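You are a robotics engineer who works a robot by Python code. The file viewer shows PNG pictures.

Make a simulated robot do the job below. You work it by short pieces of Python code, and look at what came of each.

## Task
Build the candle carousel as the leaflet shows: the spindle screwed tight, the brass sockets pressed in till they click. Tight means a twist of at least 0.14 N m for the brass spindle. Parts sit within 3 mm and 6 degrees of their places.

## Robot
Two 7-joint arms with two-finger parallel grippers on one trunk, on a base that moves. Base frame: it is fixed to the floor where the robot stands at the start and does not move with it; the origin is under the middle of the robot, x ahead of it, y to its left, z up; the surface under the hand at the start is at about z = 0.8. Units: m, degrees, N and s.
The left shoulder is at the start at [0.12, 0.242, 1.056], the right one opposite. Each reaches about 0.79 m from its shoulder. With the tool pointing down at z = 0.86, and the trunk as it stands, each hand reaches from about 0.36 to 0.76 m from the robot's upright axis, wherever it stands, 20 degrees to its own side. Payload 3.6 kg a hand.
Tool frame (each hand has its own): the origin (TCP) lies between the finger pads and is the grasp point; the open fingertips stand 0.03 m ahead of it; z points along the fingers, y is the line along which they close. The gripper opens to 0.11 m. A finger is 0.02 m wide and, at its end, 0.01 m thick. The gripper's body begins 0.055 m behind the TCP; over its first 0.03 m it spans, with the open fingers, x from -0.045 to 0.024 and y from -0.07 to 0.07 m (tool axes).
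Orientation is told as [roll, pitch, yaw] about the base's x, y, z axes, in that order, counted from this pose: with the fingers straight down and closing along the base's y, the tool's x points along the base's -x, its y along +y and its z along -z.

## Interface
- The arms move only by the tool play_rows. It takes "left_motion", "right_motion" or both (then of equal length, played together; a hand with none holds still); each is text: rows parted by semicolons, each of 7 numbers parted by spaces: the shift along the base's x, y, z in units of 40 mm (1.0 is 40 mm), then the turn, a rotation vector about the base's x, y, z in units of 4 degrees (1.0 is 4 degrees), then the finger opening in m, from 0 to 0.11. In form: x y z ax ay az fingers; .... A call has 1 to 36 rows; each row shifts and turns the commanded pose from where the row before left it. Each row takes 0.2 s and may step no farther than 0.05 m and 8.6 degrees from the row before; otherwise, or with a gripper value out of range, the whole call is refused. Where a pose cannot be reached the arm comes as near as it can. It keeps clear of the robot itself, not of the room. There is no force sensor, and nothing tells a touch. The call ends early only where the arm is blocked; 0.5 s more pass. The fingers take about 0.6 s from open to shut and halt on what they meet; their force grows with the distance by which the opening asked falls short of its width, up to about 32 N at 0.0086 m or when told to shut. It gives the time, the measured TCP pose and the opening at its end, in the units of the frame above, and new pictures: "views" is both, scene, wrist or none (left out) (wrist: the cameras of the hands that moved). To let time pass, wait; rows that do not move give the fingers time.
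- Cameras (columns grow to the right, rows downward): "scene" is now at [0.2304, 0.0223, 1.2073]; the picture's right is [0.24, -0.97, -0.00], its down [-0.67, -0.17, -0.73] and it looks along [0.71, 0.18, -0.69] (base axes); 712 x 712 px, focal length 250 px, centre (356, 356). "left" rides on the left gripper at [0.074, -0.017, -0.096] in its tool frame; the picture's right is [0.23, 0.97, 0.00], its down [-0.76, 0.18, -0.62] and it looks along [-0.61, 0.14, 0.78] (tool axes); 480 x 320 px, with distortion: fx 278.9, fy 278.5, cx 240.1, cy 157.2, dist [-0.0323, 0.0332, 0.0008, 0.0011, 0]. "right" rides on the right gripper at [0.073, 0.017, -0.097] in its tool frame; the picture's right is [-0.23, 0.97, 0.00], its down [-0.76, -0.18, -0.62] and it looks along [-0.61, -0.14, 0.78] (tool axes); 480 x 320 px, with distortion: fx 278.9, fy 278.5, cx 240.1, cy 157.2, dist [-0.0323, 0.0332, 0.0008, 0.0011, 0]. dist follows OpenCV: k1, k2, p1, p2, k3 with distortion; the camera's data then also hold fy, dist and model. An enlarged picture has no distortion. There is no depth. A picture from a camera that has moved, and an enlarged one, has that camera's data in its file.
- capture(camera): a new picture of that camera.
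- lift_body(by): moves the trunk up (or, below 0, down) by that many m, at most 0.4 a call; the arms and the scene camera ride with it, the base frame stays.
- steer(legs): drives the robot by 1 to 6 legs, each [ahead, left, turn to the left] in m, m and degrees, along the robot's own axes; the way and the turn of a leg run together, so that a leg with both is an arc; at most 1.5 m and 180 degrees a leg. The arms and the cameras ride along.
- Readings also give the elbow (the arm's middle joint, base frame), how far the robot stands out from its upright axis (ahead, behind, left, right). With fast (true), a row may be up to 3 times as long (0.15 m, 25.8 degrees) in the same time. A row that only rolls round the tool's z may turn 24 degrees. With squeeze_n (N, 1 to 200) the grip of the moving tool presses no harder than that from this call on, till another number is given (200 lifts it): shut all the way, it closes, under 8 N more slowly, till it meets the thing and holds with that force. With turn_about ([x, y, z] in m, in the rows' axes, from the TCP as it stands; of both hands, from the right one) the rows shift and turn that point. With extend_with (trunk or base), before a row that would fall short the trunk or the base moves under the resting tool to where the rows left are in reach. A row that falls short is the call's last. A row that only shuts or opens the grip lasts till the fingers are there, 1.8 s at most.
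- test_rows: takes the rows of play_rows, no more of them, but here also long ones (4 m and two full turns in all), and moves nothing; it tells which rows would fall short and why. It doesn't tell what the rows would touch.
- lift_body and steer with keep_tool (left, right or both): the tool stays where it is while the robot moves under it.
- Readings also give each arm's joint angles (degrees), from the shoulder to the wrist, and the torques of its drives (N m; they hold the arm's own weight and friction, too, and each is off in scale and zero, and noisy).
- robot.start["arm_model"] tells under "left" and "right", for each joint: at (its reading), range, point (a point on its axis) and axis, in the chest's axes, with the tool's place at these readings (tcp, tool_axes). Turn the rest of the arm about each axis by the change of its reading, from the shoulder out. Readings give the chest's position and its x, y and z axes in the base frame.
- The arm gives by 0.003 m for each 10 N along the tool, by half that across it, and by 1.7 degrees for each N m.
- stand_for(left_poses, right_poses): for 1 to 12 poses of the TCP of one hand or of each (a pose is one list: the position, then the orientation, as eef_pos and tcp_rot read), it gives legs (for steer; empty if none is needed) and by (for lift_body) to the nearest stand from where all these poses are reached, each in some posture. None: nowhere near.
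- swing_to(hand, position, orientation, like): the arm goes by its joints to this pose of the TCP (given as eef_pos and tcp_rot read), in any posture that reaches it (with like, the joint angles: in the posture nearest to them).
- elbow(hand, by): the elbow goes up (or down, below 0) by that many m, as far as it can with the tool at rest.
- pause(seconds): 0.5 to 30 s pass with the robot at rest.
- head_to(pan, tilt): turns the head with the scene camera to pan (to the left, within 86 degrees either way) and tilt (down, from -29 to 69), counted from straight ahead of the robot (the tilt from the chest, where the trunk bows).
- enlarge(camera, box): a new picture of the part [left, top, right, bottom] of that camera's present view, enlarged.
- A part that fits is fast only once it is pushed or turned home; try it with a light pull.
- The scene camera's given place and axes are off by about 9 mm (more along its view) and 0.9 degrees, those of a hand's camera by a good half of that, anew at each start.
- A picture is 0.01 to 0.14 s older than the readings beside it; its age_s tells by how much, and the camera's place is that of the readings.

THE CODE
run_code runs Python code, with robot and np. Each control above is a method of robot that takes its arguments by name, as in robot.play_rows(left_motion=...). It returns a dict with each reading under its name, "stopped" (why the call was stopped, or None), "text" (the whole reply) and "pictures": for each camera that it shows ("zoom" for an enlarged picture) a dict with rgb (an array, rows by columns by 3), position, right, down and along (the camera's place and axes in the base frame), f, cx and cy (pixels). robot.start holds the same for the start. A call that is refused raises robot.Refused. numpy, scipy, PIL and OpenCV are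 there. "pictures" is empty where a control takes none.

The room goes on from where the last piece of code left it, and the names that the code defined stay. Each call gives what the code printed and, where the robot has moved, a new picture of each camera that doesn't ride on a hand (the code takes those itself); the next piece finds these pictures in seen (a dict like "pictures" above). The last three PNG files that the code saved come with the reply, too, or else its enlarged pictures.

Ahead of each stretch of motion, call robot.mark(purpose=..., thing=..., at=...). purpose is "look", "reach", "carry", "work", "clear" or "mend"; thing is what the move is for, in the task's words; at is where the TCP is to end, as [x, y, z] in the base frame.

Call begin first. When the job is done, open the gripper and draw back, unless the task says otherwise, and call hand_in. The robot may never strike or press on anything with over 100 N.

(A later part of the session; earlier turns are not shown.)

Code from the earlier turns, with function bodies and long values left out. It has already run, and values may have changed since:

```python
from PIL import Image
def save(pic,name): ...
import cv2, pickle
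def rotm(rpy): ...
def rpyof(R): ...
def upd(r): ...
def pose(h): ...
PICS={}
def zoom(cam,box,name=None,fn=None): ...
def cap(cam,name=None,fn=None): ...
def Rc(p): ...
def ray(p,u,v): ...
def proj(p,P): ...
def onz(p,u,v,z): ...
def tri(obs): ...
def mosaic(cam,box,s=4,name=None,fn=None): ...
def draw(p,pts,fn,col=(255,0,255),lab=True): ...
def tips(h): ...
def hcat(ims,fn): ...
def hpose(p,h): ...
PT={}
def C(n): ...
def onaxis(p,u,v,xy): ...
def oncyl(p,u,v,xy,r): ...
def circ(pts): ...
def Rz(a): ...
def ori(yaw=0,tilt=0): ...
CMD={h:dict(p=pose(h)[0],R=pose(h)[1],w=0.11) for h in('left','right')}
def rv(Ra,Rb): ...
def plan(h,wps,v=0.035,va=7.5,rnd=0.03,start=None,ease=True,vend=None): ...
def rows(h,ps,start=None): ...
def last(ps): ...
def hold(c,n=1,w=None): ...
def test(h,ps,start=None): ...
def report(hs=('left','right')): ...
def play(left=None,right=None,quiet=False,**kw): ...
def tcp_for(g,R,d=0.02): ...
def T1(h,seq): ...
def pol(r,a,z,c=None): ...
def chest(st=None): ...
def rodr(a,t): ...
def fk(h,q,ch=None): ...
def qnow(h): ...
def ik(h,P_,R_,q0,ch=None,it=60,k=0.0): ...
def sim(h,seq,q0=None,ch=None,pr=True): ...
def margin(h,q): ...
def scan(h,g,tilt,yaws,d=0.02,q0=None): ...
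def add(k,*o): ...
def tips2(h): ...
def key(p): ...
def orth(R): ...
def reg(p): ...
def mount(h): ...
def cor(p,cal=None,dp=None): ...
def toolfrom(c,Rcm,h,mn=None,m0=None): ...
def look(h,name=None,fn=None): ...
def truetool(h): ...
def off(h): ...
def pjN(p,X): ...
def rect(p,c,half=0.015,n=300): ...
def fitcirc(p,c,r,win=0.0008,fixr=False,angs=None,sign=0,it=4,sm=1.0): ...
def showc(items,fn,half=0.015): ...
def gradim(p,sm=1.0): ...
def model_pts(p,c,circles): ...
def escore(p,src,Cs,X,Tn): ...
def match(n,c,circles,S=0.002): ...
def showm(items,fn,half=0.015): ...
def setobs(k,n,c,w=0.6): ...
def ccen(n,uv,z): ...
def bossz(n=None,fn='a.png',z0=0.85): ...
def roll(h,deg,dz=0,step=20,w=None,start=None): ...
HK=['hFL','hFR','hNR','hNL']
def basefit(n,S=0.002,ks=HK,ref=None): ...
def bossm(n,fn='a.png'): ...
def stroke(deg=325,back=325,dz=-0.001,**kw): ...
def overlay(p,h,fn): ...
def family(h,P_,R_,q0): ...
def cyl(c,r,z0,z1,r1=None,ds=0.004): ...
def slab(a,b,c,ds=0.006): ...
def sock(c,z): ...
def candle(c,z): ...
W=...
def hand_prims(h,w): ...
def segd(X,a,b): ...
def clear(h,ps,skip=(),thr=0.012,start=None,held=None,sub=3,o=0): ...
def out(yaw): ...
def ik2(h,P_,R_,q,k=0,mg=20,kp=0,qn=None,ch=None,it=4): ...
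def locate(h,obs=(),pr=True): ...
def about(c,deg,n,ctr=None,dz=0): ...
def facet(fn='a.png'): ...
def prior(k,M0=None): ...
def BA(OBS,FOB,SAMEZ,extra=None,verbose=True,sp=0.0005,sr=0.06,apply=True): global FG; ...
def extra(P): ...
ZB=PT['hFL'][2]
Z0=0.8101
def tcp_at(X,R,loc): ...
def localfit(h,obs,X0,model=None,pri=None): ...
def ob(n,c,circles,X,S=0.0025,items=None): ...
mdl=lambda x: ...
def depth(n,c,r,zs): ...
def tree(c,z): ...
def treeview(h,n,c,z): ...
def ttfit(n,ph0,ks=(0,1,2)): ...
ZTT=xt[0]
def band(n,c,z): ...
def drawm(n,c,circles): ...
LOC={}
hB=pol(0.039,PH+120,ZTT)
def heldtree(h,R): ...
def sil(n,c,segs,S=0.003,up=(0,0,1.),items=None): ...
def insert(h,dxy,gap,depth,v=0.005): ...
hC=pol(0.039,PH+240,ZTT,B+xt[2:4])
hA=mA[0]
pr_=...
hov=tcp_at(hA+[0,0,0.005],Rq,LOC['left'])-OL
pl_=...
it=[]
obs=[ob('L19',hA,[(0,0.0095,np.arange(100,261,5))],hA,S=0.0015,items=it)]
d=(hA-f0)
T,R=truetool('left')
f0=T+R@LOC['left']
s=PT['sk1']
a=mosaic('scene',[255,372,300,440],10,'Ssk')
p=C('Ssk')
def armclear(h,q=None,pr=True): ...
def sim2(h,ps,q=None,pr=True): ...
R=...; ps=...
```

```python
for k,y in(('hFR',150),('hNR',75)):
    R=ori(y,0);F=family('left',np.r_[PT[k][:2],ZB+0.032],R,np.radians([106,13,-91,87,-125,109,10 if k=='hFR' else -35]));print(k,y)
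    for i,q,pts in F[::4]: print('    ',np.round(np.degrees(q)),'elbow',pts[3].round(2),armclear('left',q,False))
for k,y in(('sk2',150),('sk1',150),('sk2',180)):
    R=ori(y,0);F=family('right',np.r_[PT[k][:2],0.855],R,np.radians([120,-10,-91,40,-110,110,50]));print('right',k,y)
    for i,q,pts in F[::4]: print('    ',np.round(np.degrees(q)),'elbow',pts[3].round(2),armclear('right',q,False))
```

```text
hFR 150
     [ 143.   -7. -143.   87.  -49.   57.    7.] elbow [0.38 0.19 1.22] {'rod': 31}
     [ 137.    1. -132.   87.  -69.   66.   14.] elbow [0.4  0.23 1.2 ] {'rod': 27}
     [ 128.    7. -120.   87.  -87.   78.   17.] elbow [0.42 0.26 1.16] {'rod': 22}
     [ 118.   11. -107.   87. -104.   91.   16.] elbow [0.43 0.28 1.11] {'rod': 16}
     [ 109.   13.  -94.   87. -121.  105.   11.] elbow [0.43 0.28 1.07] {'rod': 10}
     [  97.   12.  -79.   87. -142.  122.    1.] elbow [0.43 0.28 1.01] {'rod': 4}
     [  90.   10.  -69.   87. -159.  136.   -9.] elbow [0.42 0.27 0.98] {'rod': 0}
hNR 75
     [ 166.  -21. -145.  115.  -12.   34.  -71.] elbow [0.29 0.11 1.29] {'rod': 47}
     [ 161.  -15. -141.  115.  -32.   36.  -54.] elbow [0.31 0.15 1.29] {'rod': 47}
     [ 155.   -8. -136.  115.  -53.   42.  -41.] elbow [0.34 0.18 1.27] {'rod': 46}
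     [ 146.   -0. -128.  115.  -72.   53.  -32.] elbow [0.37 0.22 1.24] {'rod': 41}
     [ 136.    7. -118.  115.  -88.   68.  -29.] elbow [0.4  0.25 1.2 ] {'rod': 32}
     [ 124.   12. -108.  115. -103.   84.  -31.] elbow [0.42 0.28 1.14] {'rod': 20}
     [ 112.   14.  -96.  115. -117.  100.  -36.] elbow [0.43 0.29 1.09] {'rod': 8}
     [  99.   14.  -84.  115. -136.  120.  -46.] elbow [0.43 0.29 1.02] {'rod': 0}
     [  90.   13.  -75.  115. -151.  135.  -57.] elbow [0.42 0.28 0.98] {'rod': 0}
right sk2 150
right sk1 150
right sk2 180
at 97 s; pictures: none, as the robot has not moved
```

```python
def vane_rough(c):
    u=np.array([np.cos(0.087),np.sin(0.087),0]);v=np.array([-u[1],u[0],0]);c=np.array(c)
    return np.vstack([slab(c-0.013*u-0.004*v,c+0.013*u-0.004*v,c-0.013*u+0.004*v,0.004),slab(c+0.01*u-0.01*v+[0,0,-0.008],c+0.07*u-0.02*v+[0,0,-0.014],c+0.01*u+0.02*v+[0,0,0.012],0.005),slab(c+0.04*u+[0,0,-0.002],c+0.07*u+[0,0,-0.002],c+0.04*u+0.02*v+[0,0,0.012],0.005)])
W.pop('vanes',None)
for i in range(6): W[f'v{i+1}']=vane_rough([0.565-0.0047*i,0.167+0.0533*i,0.843])
W['rack']=slab((0.55,0.14,0.827),(0.572,0.142,0.827),(0.522,0.455,0.827),0.005)
W['peg']=cyl(PT['peg'],0.003,Z0,0.8234)
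def sock(c,z): return np.vstack([cyl(c,0.018,z+0.011,z+0.0133),cyl(c,0.0098,z+0.0133,z+0.0304)])
for k in('sk1','sk2','sk3','sk4'): W[k]=sock(PT[k],Z0)
def minclear(h,T,R,w,skip=()):
    bx,cp=hand_prims(h,w);best=(1,'')
    for k,X in W.items():
        if k in skip: continue
        Y=(X-T)@R;Y=Y[np.linalg.norm(Y,axis=1)<0.3]
        if not len(Y): continue
        for nm,a,b in bx:
            q=np.maximum(np.array(a)-Y,Y-np.array(b));best=min(best,((np.linalg.norm(np.maximum(q,0),axis=1)+np.minimum(q.max(1),0)).min(),k+nm))
        for nm,a,b,rr in cp: best=min(best,(segd(Y,a,b).min()-rr,k+nm))
    return best
for k in HK:
    print(k,[(y,round(minclear('left',np.r_[PT[k][:2],ZB+0.034],ori(y),0.03,('base','board','table'))[0]*1000)) for y in range(-20,300,15)])
```

```text
hFL [(-20, 4), (-5, 5), (10, 9), (25, -7), (40, -17), (55, 2), (70, 8), (85, 8), (100, 5), (115, 4), (130, 4), (145, 5), (160, 4), (175, 5), (190, 9), (205, 13), (220, 10), (235, 8), (250, 8), (265, 8), (280, 5), (295, 4)]
hFR [(-20, 20), (-5, 11), (10, 6), (25, 4), (40, 4), (55, 5), (70, 4), (85, 6), (100, 10), (115, 17), (130, 20), (145, 17), (160, 20), (175, 11), (190, 6), (205, 4), (220, 4), (235, 5), (250, 4), (265, 6), (280, 10), (295, -7)]
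hNR [(-20, 3), (-5, 6), (10, 6), (25, 8), (40, 10), (55, 8), (70, 6), (85, 13), (100, 2), (115, 0), (130, 0), (145, 0), (160, 3), (175, 6), (190, 10), (205, -7), (220, -17), (235, 2), (250, 20), (265, 13), (280, 2), (295, 0)]
hNL [(-20, 9), (-5, 6), (10, 7), (25, 4), (40, 0), (55, 0), (70, 0), (85, 0), (100, 10), (115, -7), (130, -18), (145, 2), (160, 20), (175, 12), (190, 7), (205, 4), (220, 0), (235, 0), (250, 0), (265, 0), (280, 10), (295, 10)]
at 97 s; pictures: none, as the robot has not moved
```

```python
OL=np.array([-0.0012,0.0002,0.0005]);ZG=0.8550
PT['sk1'][:2]=[0.4970,0.2780];PT['sk2'][:2]=[0.4329,0.2332]
c=CMD['left'];a=[(c['p'],c['R'],0.042)];Rs=ori(208,0);g=np.r_[PT['sk1'][:2],ZG]-OL
ps=plan('left',[(c['p']+0.04*out(185)+[0,0.005,0.06],None,0.042),(np.array([0.535,0.2,0.945]),ori(198,8),0.036),(g+[0,0,0.045],Rs,0.034),(g,Rs,0.032)],start=last(a),v=0.03)
clear('left',ps,start=last(a),o=OL);print(test('left',a+ps));sim2('left',ps)
```

```text
clearance left 13 rows: {'tt-tip': (np.float64(5.5), 0), 'trA-tip': (np.float64(5.7), 0), 'trA-fing': (np.float64(11.4), 0), 'sk1-tip': (np.float64(1.6), 12), 'peg-tip': (np.float64(5.6), 12), 'sk1-fing': (np.float64(11.3), 12)}
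every row is in reach
pred q [ 102.   59.  -87.  113. -128.  110.   47.] min margin 31 elbow [0.31 0.49 1.04] arm clearance {}
at 97 s; pictures: scene
```

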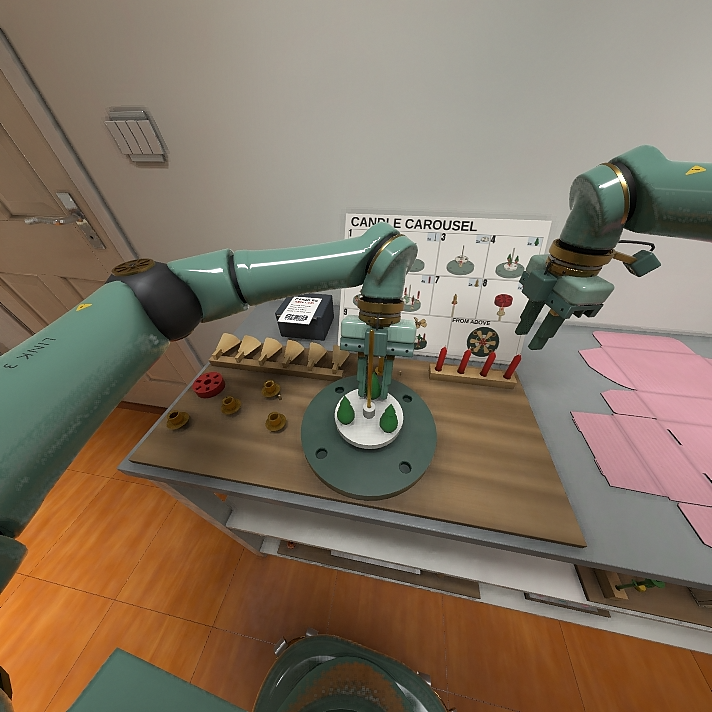

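```python
CUP=[(0,0.0098,'all'),(0,0.0082,'all'),(-0.0016,0.0066,'far'),(-0.0171,0.018,np.arange(110,251,5))]
def sockview(n,k):
    locate('left');mosaic('left',[150,20,340,170],4,n);m,q=match(n,PT[k],CUP,0.003);print('seen',np.round((m-PT[k])*1000,2),q)
    localfit('left',[(n,*proj(C(n),m),PT[k])],[]);T,R=truetool('left');f=R.T@(PT[k]-T);print('cup top in tool',np.round(f*1000,2))
    Image.fromarray(drawm(n,PT[k],CUP)).save('a.png');return f
g=np.r_[PT['sk1'][:2],ZG+0.002]-OL
ps=plan('left',[(c['p']+0.04*out(185)+[0,0.005,0.06],None,0.042),(np.array([0.535,0.2,0.945]),ori(198,8),0.036),(g+[0,0,0.045],Rs,0.034),(g,Rs,0.032)],start=last(a),v=0.03)
robot.mark(purpose='clear',thing='tree',at=ps[2][0].tolist());r=play(left=a,quiet=True,squeeze_n=200)
robot.mark(purpose='reach',thing='brass socket',at=g.tolist());r=play(left=ps)
f=sockview('L21','sk1');mosaic('scene',[325,365,415,455],7,'S21');draw(C('S21'),{'tip':hA+[0,0,0.0597],'tipB':hB+[0,0,0.0597],'tipC':hC+[0,0,0.0597]},'b.png');
```

```text
left t 100.1 [0.4974 0.2764 0.858 ] [-0.1, 0.0, -152.1] w 0.0334 err mm [-0.8 -1.4  1.5] deg [ 0.09  0.05 -0.1 ] 
   q [101.8, 59.1, -85.5, 113.7, -128.4, 111.5, 46.1] tau [12.64, 1.64, 6.7, 0.16, -0.08, -0.19, -0.02]
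locate left off mm [-0.71 -1.02  1.1 ] deg [ 0.09  0.02 -0.12] res []
seen [ 0.52 -1.28  0.  ] 2.31
localfit res [-0.5 -0.2] sd mm [] off [-1.29  0.11  0.91]
cup top in tool [ 0.11 -0.01 16.62]
at 100 s; pictures: scene, a.png, b.png
```

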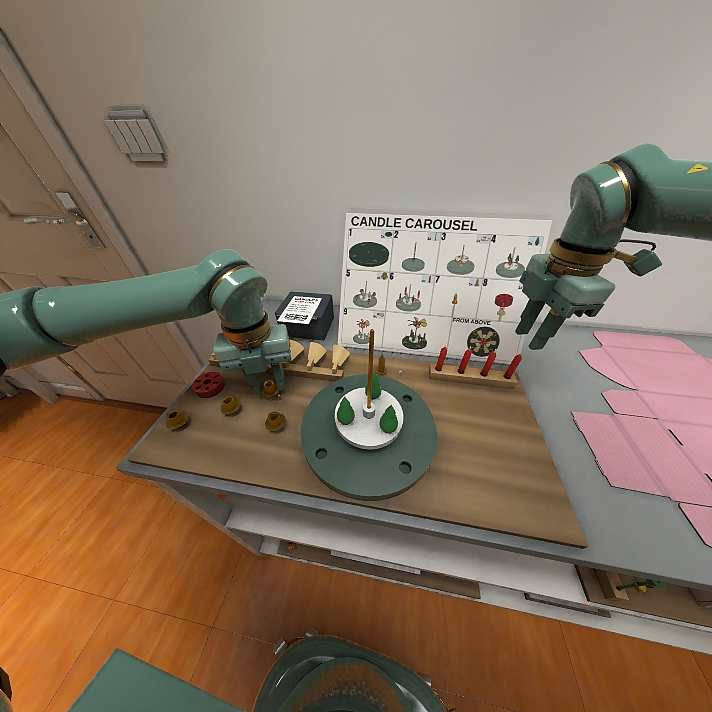

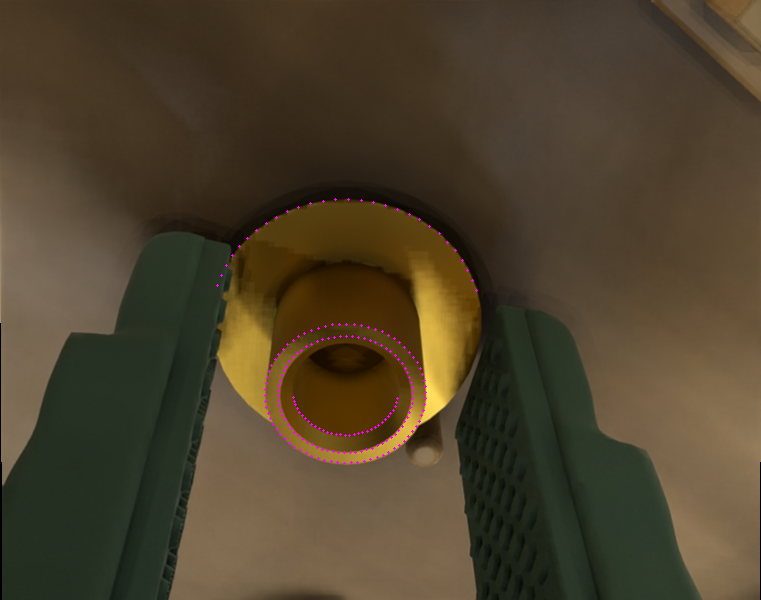

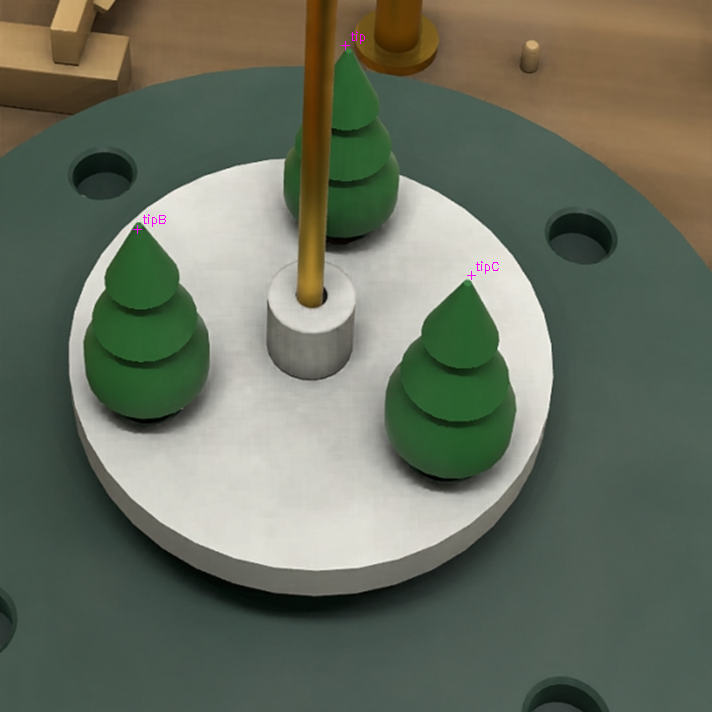

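```python
def grip_sock(f):
    c=CMD['left'];dz=f[2]-0.0141;p1=c['p']+c['R']@np.array([f[0],f[1],dz])
    play(left=[(p1,c['R'],0.026),(p1,c['R'],0.0)])
    LOC['left']=np.array([0,0,0.0141+0.0304])
HS=(0.0196,[([0,0,0.02],[0,0,0.035],0.0098)]+[([0.015*np.cos(a),0.015*np.sin(a),0.033],[-0.015*np.cos(a),-0.015*np.sin(a),0.033],0.003) for a in np.arange(0,3.1,0.4)]+[([0,0,0.036],[0,0,0.037],0.008)])
grip_sock(f);W.pop('sk1')
Rq=ori(205,0);p0=CMD['left']['p'];hov=tcp_at(PT['hFL']+[0,0,0.011],Rq,LOC['left'])-OL
ps=plan('left',[(p0+[0,0,0.045],None,None),(hov+[0,0.012,0.018],Rq,None),(hov,Rq,None)],v=0.028,rnd=0.025)
clear('left',ps,held=HS,skip=('board','table'),o=OL);print(test('left',ps));sim2('left',ps)
```

```text
left t 100.7 [0.4985 0.2769 0.8562] [-0.1, 0.1, -152.1] w 0.0183 err mm [ 0.2 -1.   2.2] deg [ 0.14 -0.04 -0.1 ] 
   q [101.6, 59.1, -85.5, 113.6, -128.5, 111.3, 46.1] tau [11.97, 0.75, 5.63, 0.12, -0.06, -0.18, -0.05]
clearance left 9 rows: {'peg-tip': (np.float64(7.9), 0), 'peg-held': (np.float64(3.8), 0), 'base-held': (np.float64(10.1), 8)}
every row is in reach
pred q [ 105.   35.  -84.  103. -129.  116.   54.] min margin 31 elbow [0.39 0.4  1.05] arm clearance {}
at 101 s; pictures: scene
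```

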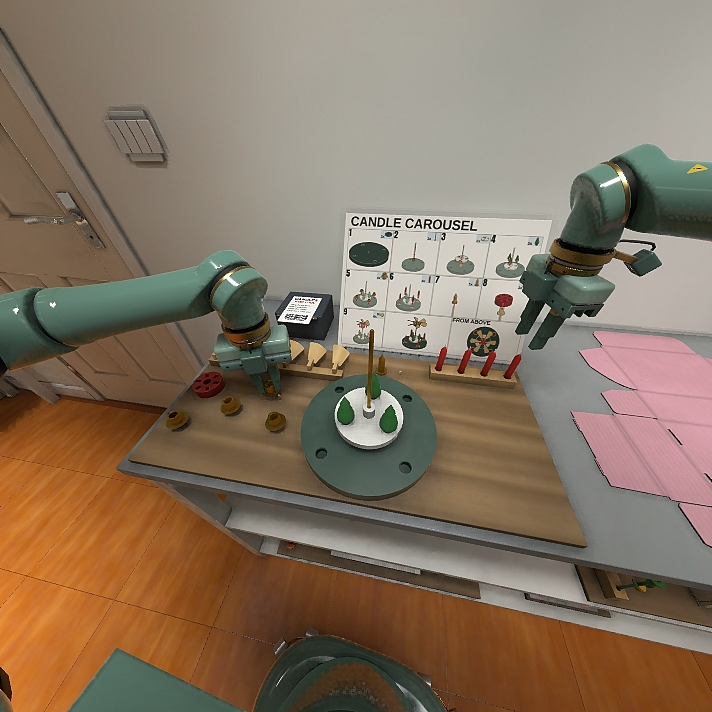

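```python
robot.mark(purpose='carry',thing='brass socket',at=hov.tolist());r=play(left=ps);armclear('left')
locate('left');T,R=truetool('left');f0=T+R@LOC['left'];print((f0-PT['hFL'])*1000)
mosaic('left',[130,0,360,180],4,'L22');u,v=proj(cor(cap('scene')),PT['hFL']);mosaic('scene',[u-30,v-40,u+30,v+20],11,'S22')
Image.fromarray(drawm('L22',f0+[0,0,0.0304],CUP)).save('a.png');Image.fromarray(drawm('S22',f0+[0,0,0.0304],CUP)).save('b.png')
```

```text
left t 102.9 [0.5261 0.1433 0.8871] [0.1, -0.1, -155.0] w 0.0183 err mm [-0.8 -0.2  1. ] deg [-0.13  0.05  0.  ] 
   q [105.1, 35.5, -84.1, 103.8, -129.1, 117.0, 53.9] tau [15.29, 0.67, 6.82, 0.07, -0.01, -0.1, -0.07]
arm left elbow [0.392 0.4   1.053] {}
locate left off mm [-0.53 -0.58  0.78] deg [-0.08 -0.02  0.03] res []
[ 0.6817 -0.8369 11.2761]
at 103 s; pictures: scene, a.png, b.png
```

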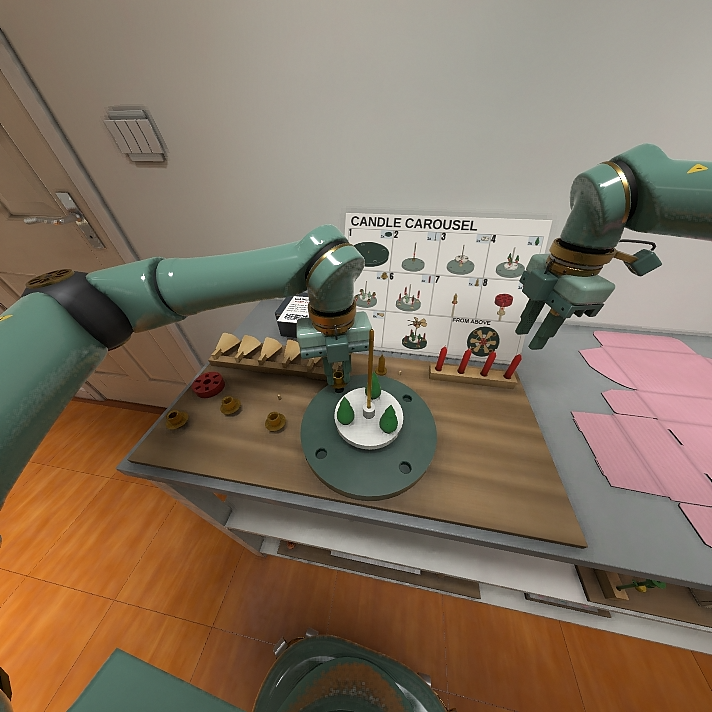

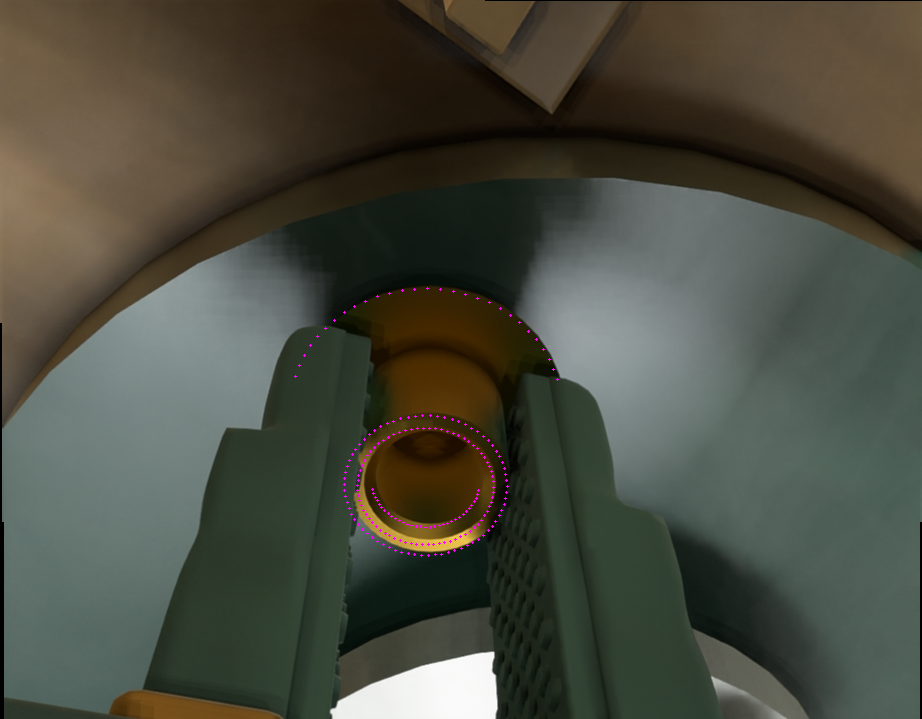

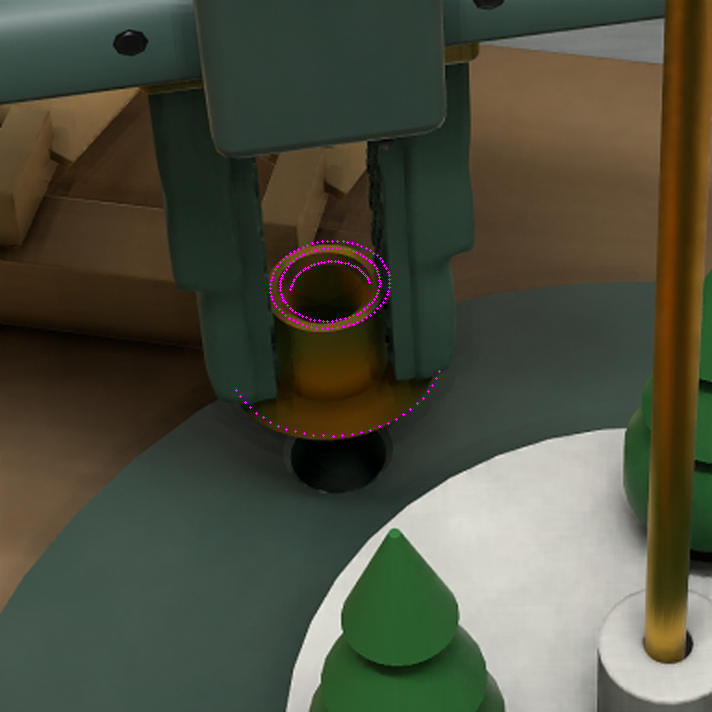

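```python
def heldfit(h,nh,ns,c0,circ_h,circ_s=None,extra_obs=()):
    obs=[ob(nh,c0,circ_h,'c',S=0.002),ob(ns,c0,circ_s or circ_h,'c',S=0.003)]+list(extra_obs)
    T,R=truetool(h);loc=R.T@(c0-T)
    x=localfit(h,obs,c0,lambda x:{'c':x[:3]},lambda x:[(x[2]-c0[2])/0.001]);T,R=truetool(h)
    print('held in tool',np.round(R.T@(x-T)*1000,2),'expected',np.round(loc*1000,2))
    hcat([drawm(nh,x,circ_h),drawm(ns,x,circ_s or circ_h)],'a.png');return x
x=heldfit('left','L22','S22',f0+[0,0,0.0304],CUP);d=x-[0,0,0.0304]-PT['hFL'];print(d*1000)
```

```text
localfit res [-0.4 -0.   0.6 -0.2 -0.6] sd mm [0.37 0.23 0.42] off [-1.2   0.35  0.75]
held in tool [ 0.18  0.26 14.66] expected [-0.01  0.04 14.1 ]
[(719, 922, 3), (712, 712, 3)]
[ 0.2723 -0.0188 10.6898]
at 103 s; pictures: a.png
```

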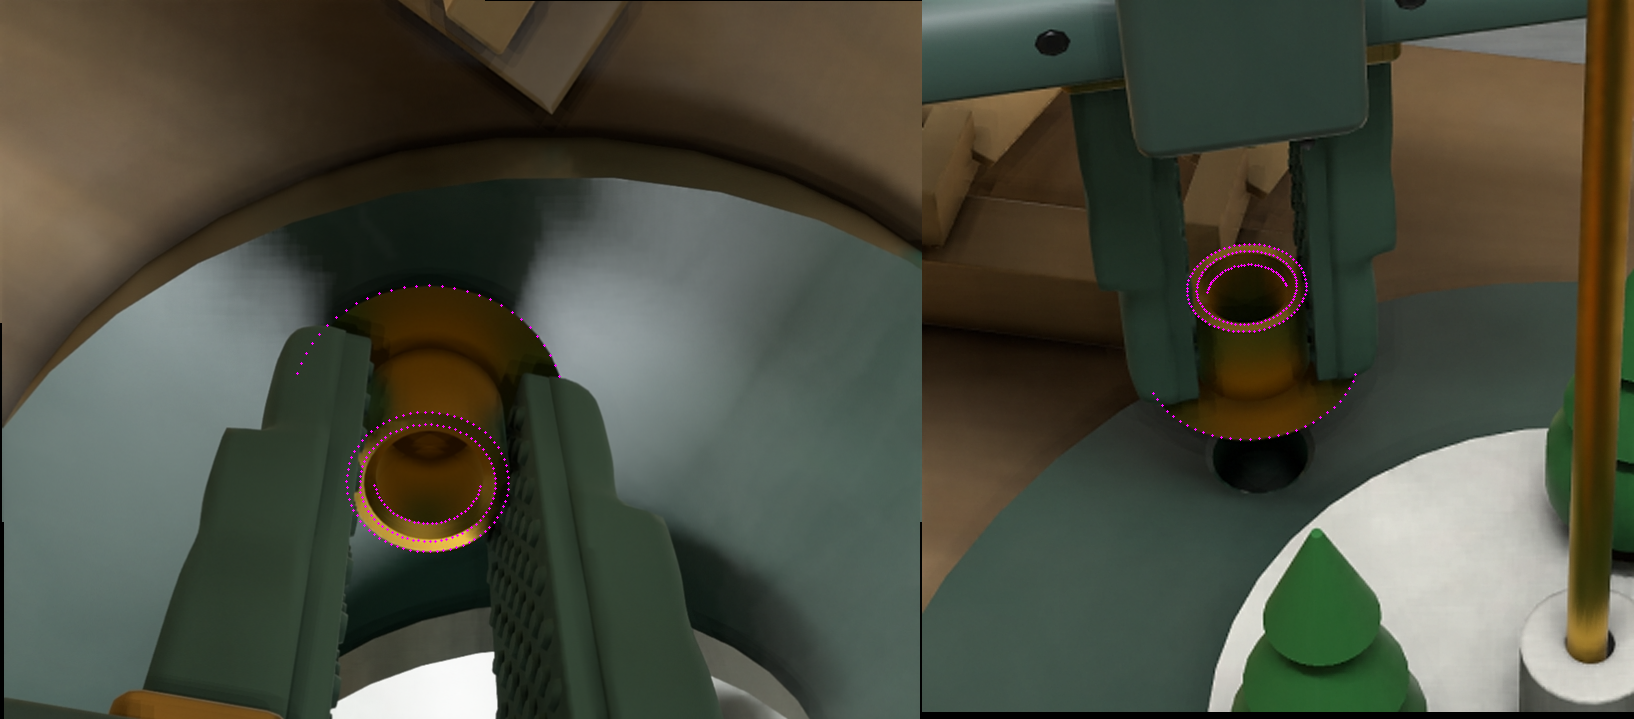

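```python
def sockz(k,n,zr=(0.018,0.036),fn='b.png'):
    u,v=proj(cor(cap('scene')),PT[k]+[0,0,0.012]);mosaic('scene',[u-30,v-32,u+30,v+28],11,n);p=C(n);c=PT[k]
    X,Tn=model_pts(p,c+[0,0,0.02],CUP);e=Rc(p)[:,0];zs=np.arange(*zr,0.0001)
    Cs=np.array([c+e*d+[0,0,z] for z in zs for d in np.arange(-0.0009,0.001,0.00015)]);sc=escore(p,PICS[n],Cs,X,Tn);m=Cs[sc.argmax()]
    print(k,'cup top above base mm',round((m[2]-ZB)*1000,2),'lateral',np.round((m-c)[:2]*1000,2))
    if fn: Image.fromarray(drawm(n,m,CUP)).save(fn)
    return m[2]-ZB
ps=insert('left',-d[:2],d[2],0.0096+0.0045,v=0.004);ZSEAT=CMD['left']['p'][2]-d[2]-0.0096
robot.mark(purpose='work',thing='brass socket',at=ps[-1][0].tolist());r=play(left=ps);locate('left');sockz('hFL','S23')
mosaic('left',[130,0,360,180],4,'L23','a.png');
```

```text
left t 104.6 [0.5258 0.1442 0.8657] [0.1, -0.1, -155.0] w 0.0182 err mm [-0.8  0.7  4.4] deg [-0.13  0.05  0.  ] 
   q [102.5, 35.5, -84.6, 103.8, -130.4, 114.8, 55.1] tau [12.57, -0.03, 4.42, 0.02, -0.11, -0.59, -0.02]
locate left off mm [-0.94  0.43  4.87] deg [-0.07  0.02  0.06] res []
hFL cup top above base mm 19.4 lateral [0. 0.]
at 105 s; pictures: scene, b.png, a.png
```

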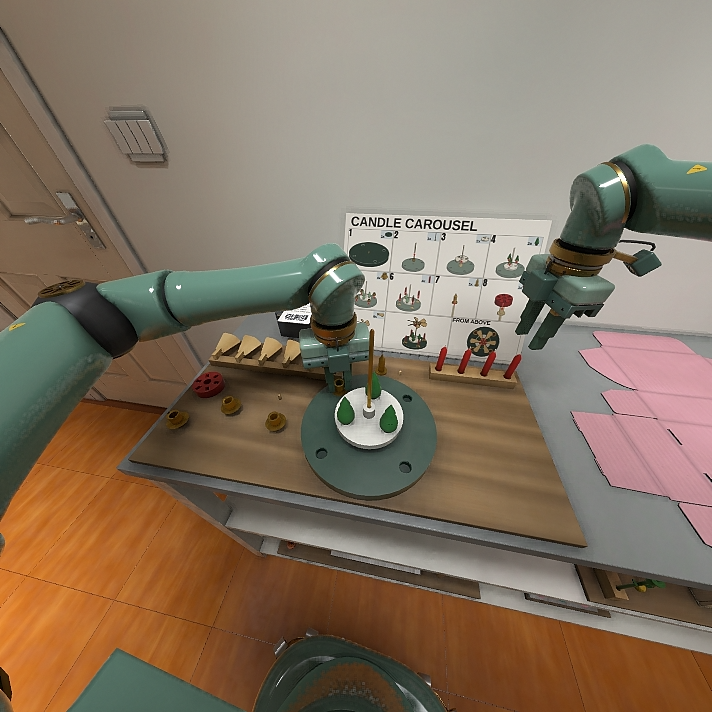

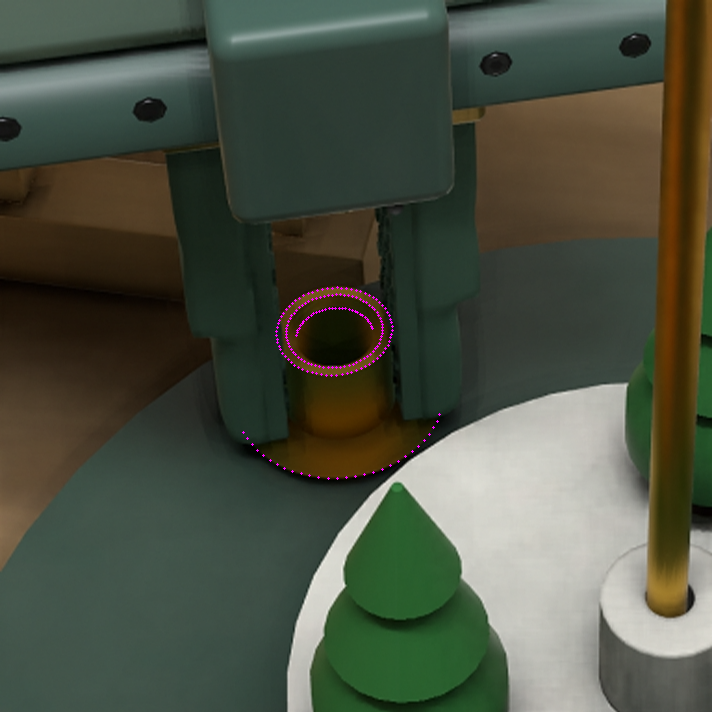

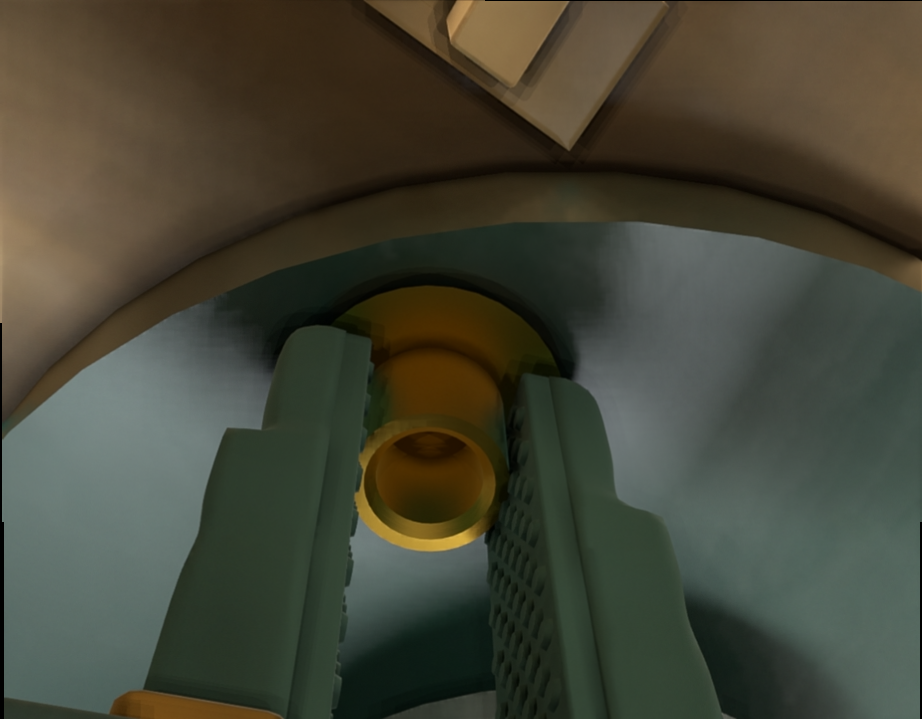

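```python
p0=CMD['left']['p'].copy()
ps=plan('left',[(p0-[0,0,0.0065],None,None)],v=0.003)
r=play(left=ps);locate('left');sockz('hFL','S24');mosaic('left',[130,0,360,180],4,'L24','a.png');
```

```text
left t 105.8 [0.5241 0.1428 0.8651] [0.2, 0.2, -155.3] w 0.0183 err mm [-2.5 -0.7 10.3] deg [-0.1  -0.27 -0.3 ] 
   q [102.3, 35.6, -84.7, 104.0, -130.7, 114.5, 55.1] tau [7.06, -0.44, 1.26, 0.61, 0.33, -0.4, 0.08]
locate left off mm [-1.69 -0.95 10.09] deg [-0.01 -0.28 -0.27] res []
hFL cup top above base mm 19.5 lateral [0. 0.]
at 106 s; pictures: scene, b.png, a.png
```

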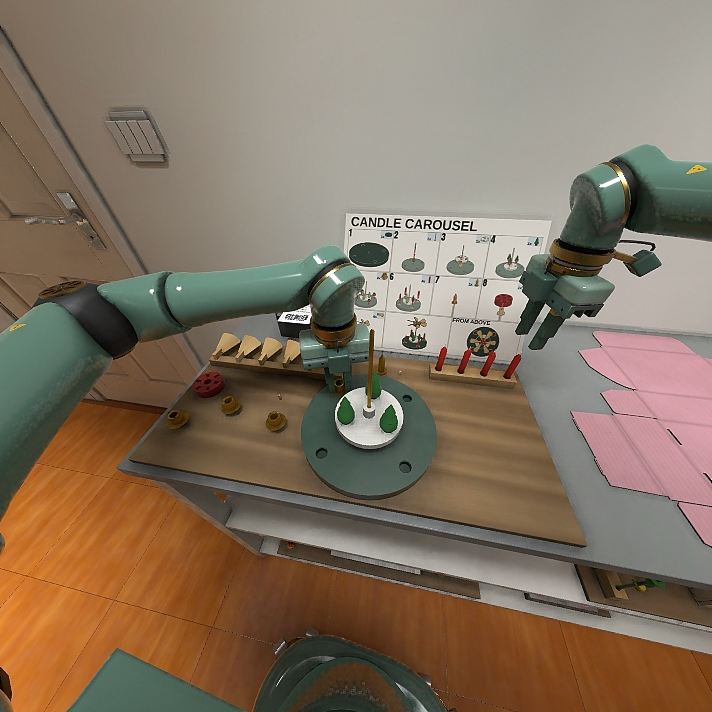

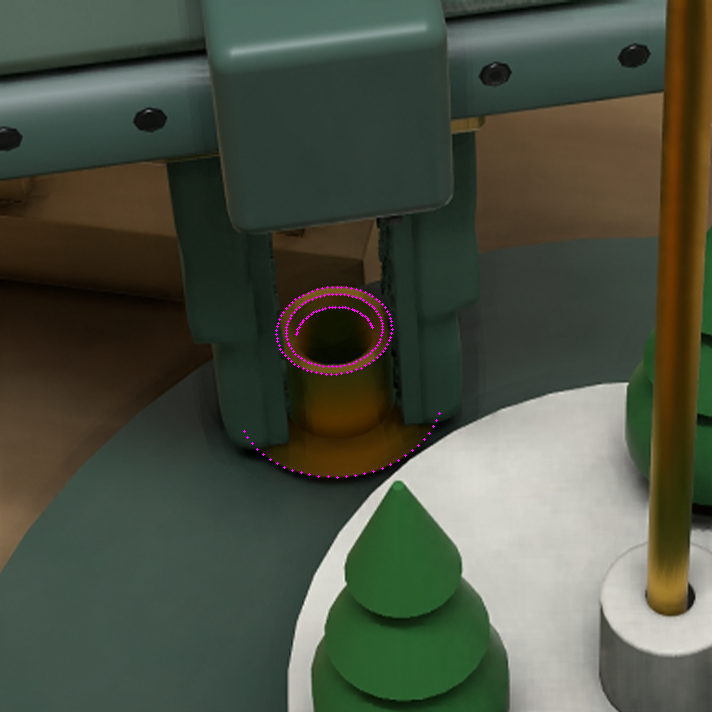

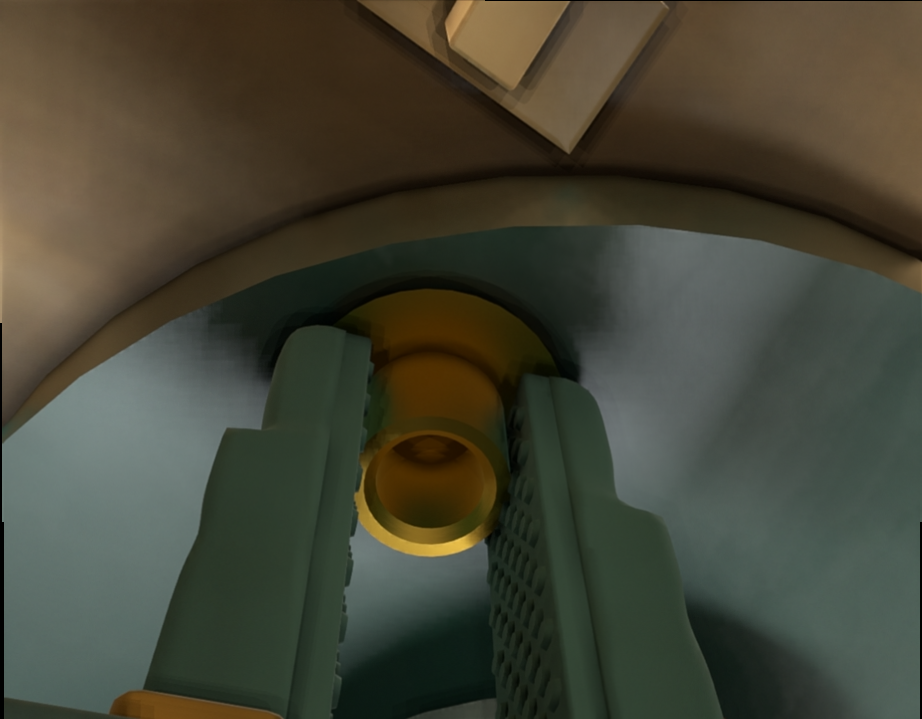

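```python
p0=CMD['left']['p'].copy()
ps=plan('left',[(p0+[0,0,0.0094+0.0018],None,None)],v=0.005)
robot.mark(purpose='work',thing='brass socket',at=ps[-1][0].tolist())
r=play(left=ps);locate('left');sockz('hFL','S25');mosaic('left',[130,0,360,180],4,'L25','a.png');
```

```text
left t 106.8 [0.5245 0.1428 0.8651] [0.0, -0.2, -155.0] w 0.0182 err mm [-2.1 -0.7 -0.9] deg [-0.08  0.18  0.  ] 
   q [102.5, 35.5, -84.7, 103.9, -130.3, 114.8, 55.0] tau [18.87, 1.24, 9.05, -0.4, -0.3, -0.25, -0.07]
locate left off mm [-1.34 -0.78 -1.13] deg [-0.03  0.23 -0.06] res []
hFL cup top above base mm 20.0 lateral [0. 0.]
at 107 s; pictures: scene, b.png, a.png
```

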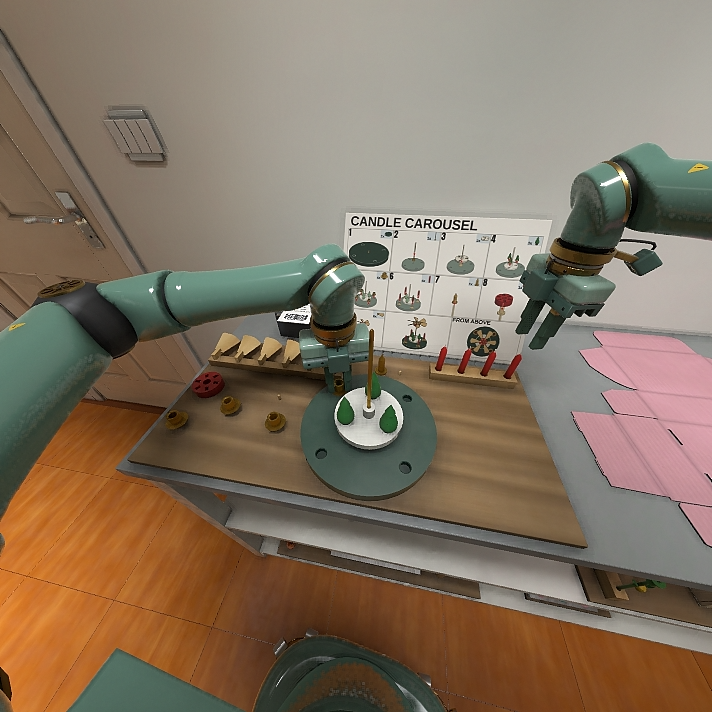

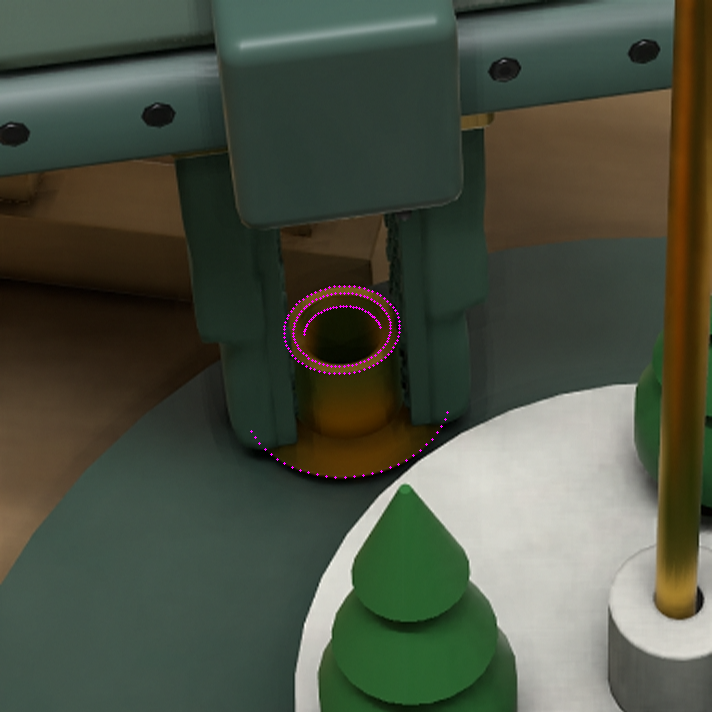

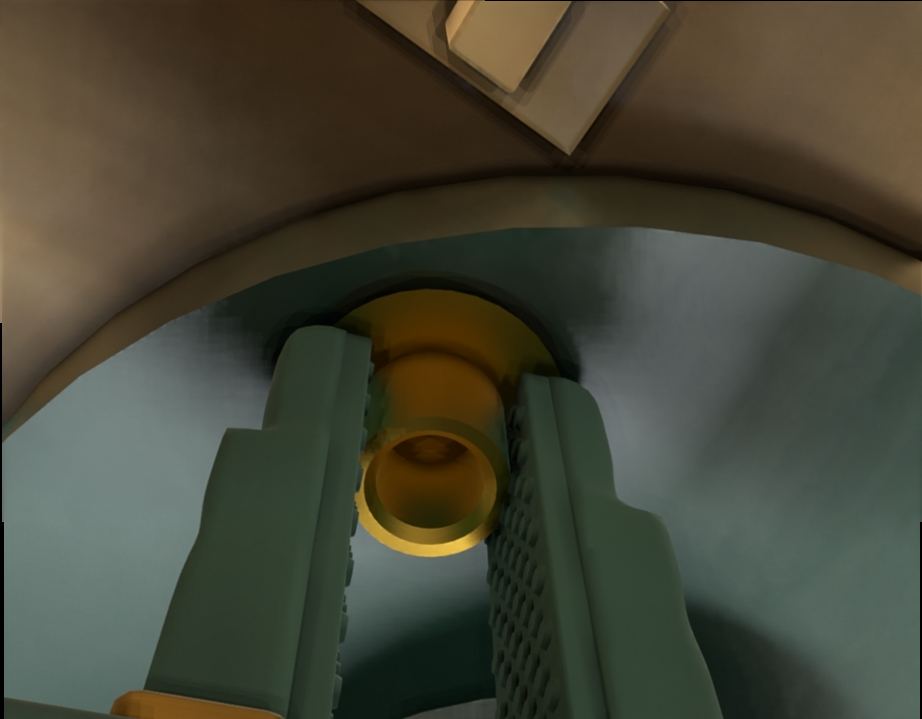

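```python
def seated(k): return np.vstack([cyl(PT[k],0.018,ZB,ZB+0.0025),cyl(PT[k],0.0098,ZB,ZB+0.0196)])
W['shFL']=seated('hFL')
def to_sock(k,yaw,via=(),go=True,lift=0.04):
    c=CMD['left'];a=[(c['p']-[0,0,0.001],c['R'],0.031)];Rs=ori(yaw,0);g=np.r_[PT[k][:2],ZG+0.002]-OL
    ps=plan('left',[(c['p']+[0,0,lift],None,0.032)]+list(via)+[(g+[0,0,0.04],Rs,0.033),(g,Rs,0.032)],start=last(a),v=0.03,va=8,rnd=0.025)
    clear('left',ps,start=last(a),o=OL);t=test('left',a+ps);print(t);sim2('left',ps)
    return a,ps
a,ps=to_sock('sk2',180)
```

```text
clearance left 9 rows: {'base-tip': (np.float64(9.1), 0), 'shFL-tip': (np.float64(5.7), 0), 'sk2-tip': (np.float64(3.6), 8)}
every row is in reach
pred q [ 103.   59.  -87.  129. -128.  111.   34.] min margin 15 elbow [0.31 0.49 1.04] arm clearance {}
at 107 s; pictures: scene
```

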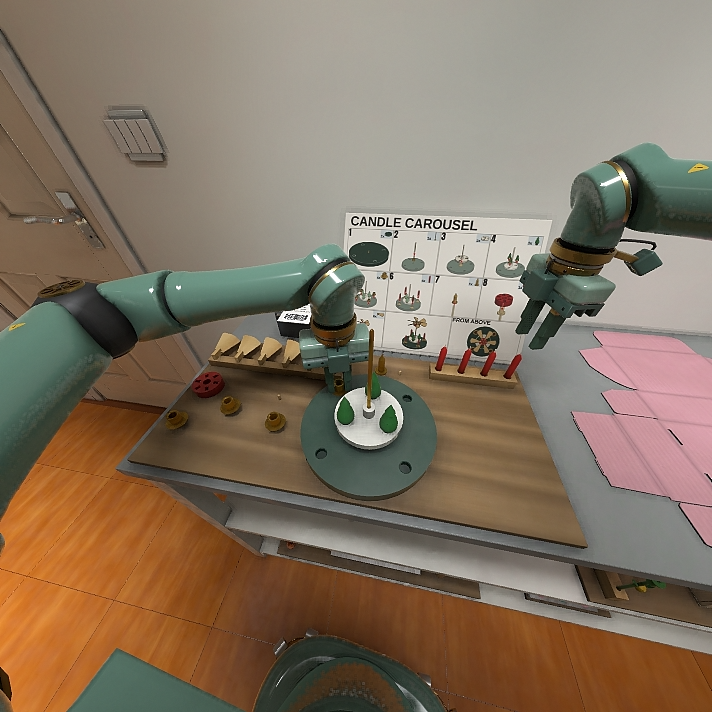

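```python
def go_sock(a,ps,k,n):
    robot.mark(purpose='clear',thing='brass socket',at=ps[1][0].tolist());play(left=a,quiet=True)
    robot.mark(purpose='reach',thing='brass socket',at=ps[-1][0].tolist());play(left=ps);return sockview(n,k)
f=go_sock(a,ps,'sk2','L26');sockz('hFL','S26')
```

```text
left t 109.7 [0.4334 0.2323 0.8556] [-0.2, -0.3, -179.9] w 0.0324 err mm [-0.7 -0.7 -0.9] deg [0.2 0.3 0.1] 
   q [102.8, 58.7, -87.5, 129.0, -127.7, 110.9, 34.4] tau [11.13, 1.35, 6.04, 0.53, -0.04, -0.17, 0.0]
locate left off mm [-0.91 -1.11 -0.75] deg [0.23 0.26 0.14] res []
seen [ 1.16 -1.87  0.  ] 2.44
localfit res [-0.5  0.3] sd mm [] off [-1.82  0.73 -0.44]
cup top in tool [ 0.7   0.59 15.25]
hFL cup top above base mm 20.0 lateral [ 0.04 -0.15]
at 110 s; pictures: scene, a.png, b.png
```

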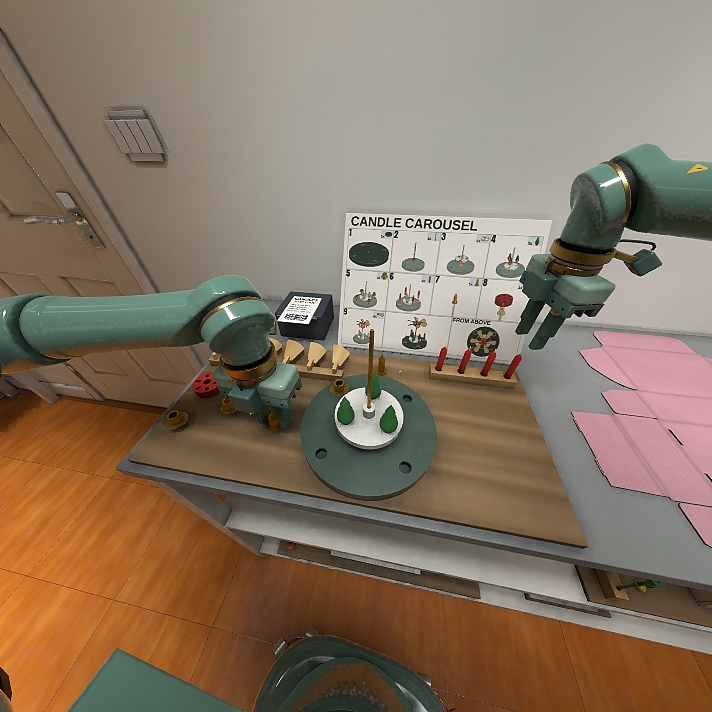

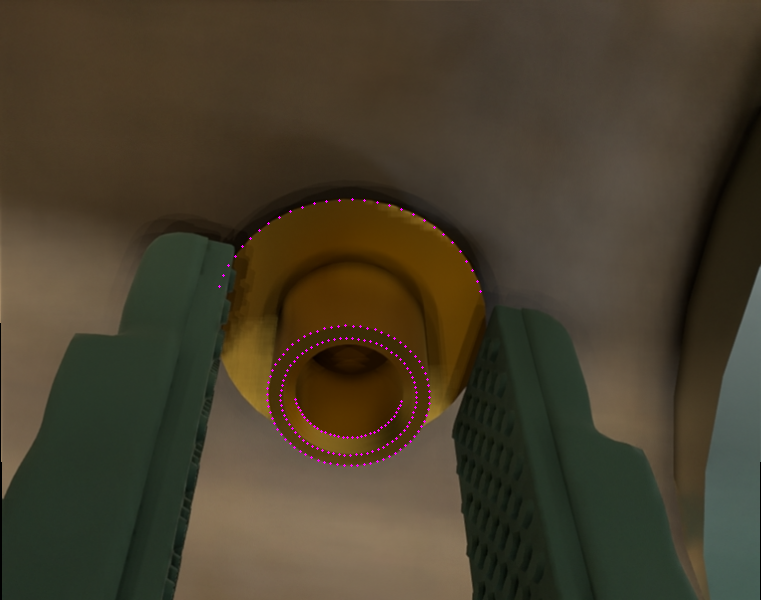

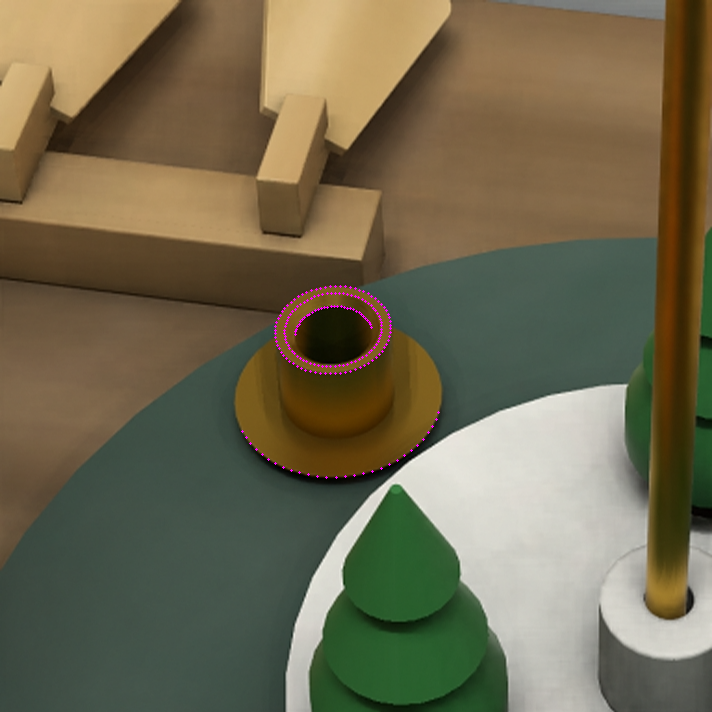

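```python
def plan_hole(k,yaw,via=()):
    Rq=ori(yaw,0);p0=CMD['left']['p'];hov=tcp_at(PT[k]+[0,0,0.011],Rq,LOC['left'])-OL
    ps=plan('left',[(p0+[0,0,0.05],None,None)]+list(via)+[(hov+[0,0,0.022],Rq,None),(hov,Rq,None)],v=0.028,va=8,rnd=0.025)
    clear('left',ps,held=HS,skip=('board','table'),o=OL,thr=0.02);print(test('left',ps));sim2('left',ps);return ps
def go_hole(ps,k,n):
    robot.mark(purpose='carry',thing='brass socket',at=ps[-1][0].tolist());r=play(left=ps);armclear('left')
    locate('left');T,R=truetool('left');f0=T+R@LOC['left'];print('by readings',(f0-PT[k])*1000)
    mosaic('left',[130,0,360,180],4,'L'+n);u,v=proj(cor(cap('scene')),PT[k]);mosaic('scene',[u-30,v-40,u+30,v+20],11,'S'+n)
    x=heldfit('left','L'+n,'S'+n,f0+[0,0,0.0304],CUP);d=x-[0,0,0.030]-PT[k];print('plug - hole',d*1000);return d
grip_sock(np.array([0.0004,0.00045,0.0158]));W.pop('sk2')
OL=np.array([-0.0013,0.0003,0.0003])
ps=plan_hole('hNL',166,via=[(np.array([0.385,0.16,0.912]),ori(168),None)])
```

```text
left t 110.3 [0.4339 0.2322 0.8552] [-0.2, -0.3, -179.9] w 0.0186 err mm [-0.6 -0.3  0.4] deg [0.2 0.3 0.1] 
   q [102.7, 58.6, -87.5, 128.7, -127.7, 110.8, 34.2] tau [11.16, 0.75, 5.93, -0.47, -0.28, -0.38, -0.07]
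clearance left 9 rows: {'base-held': (np.float64(10.1), 8), 'tt-held': (np.float64(18.6), 8), 'tt-tip': (np.float64(20.0), 8)}
every row is in reach
pred q [ 106.   40.  -85.  132. -125.  115.   40.] min margin 9 elbow [0.38 0.42 1.06] arm clearance {}
at 110 s; pictures: scene
```

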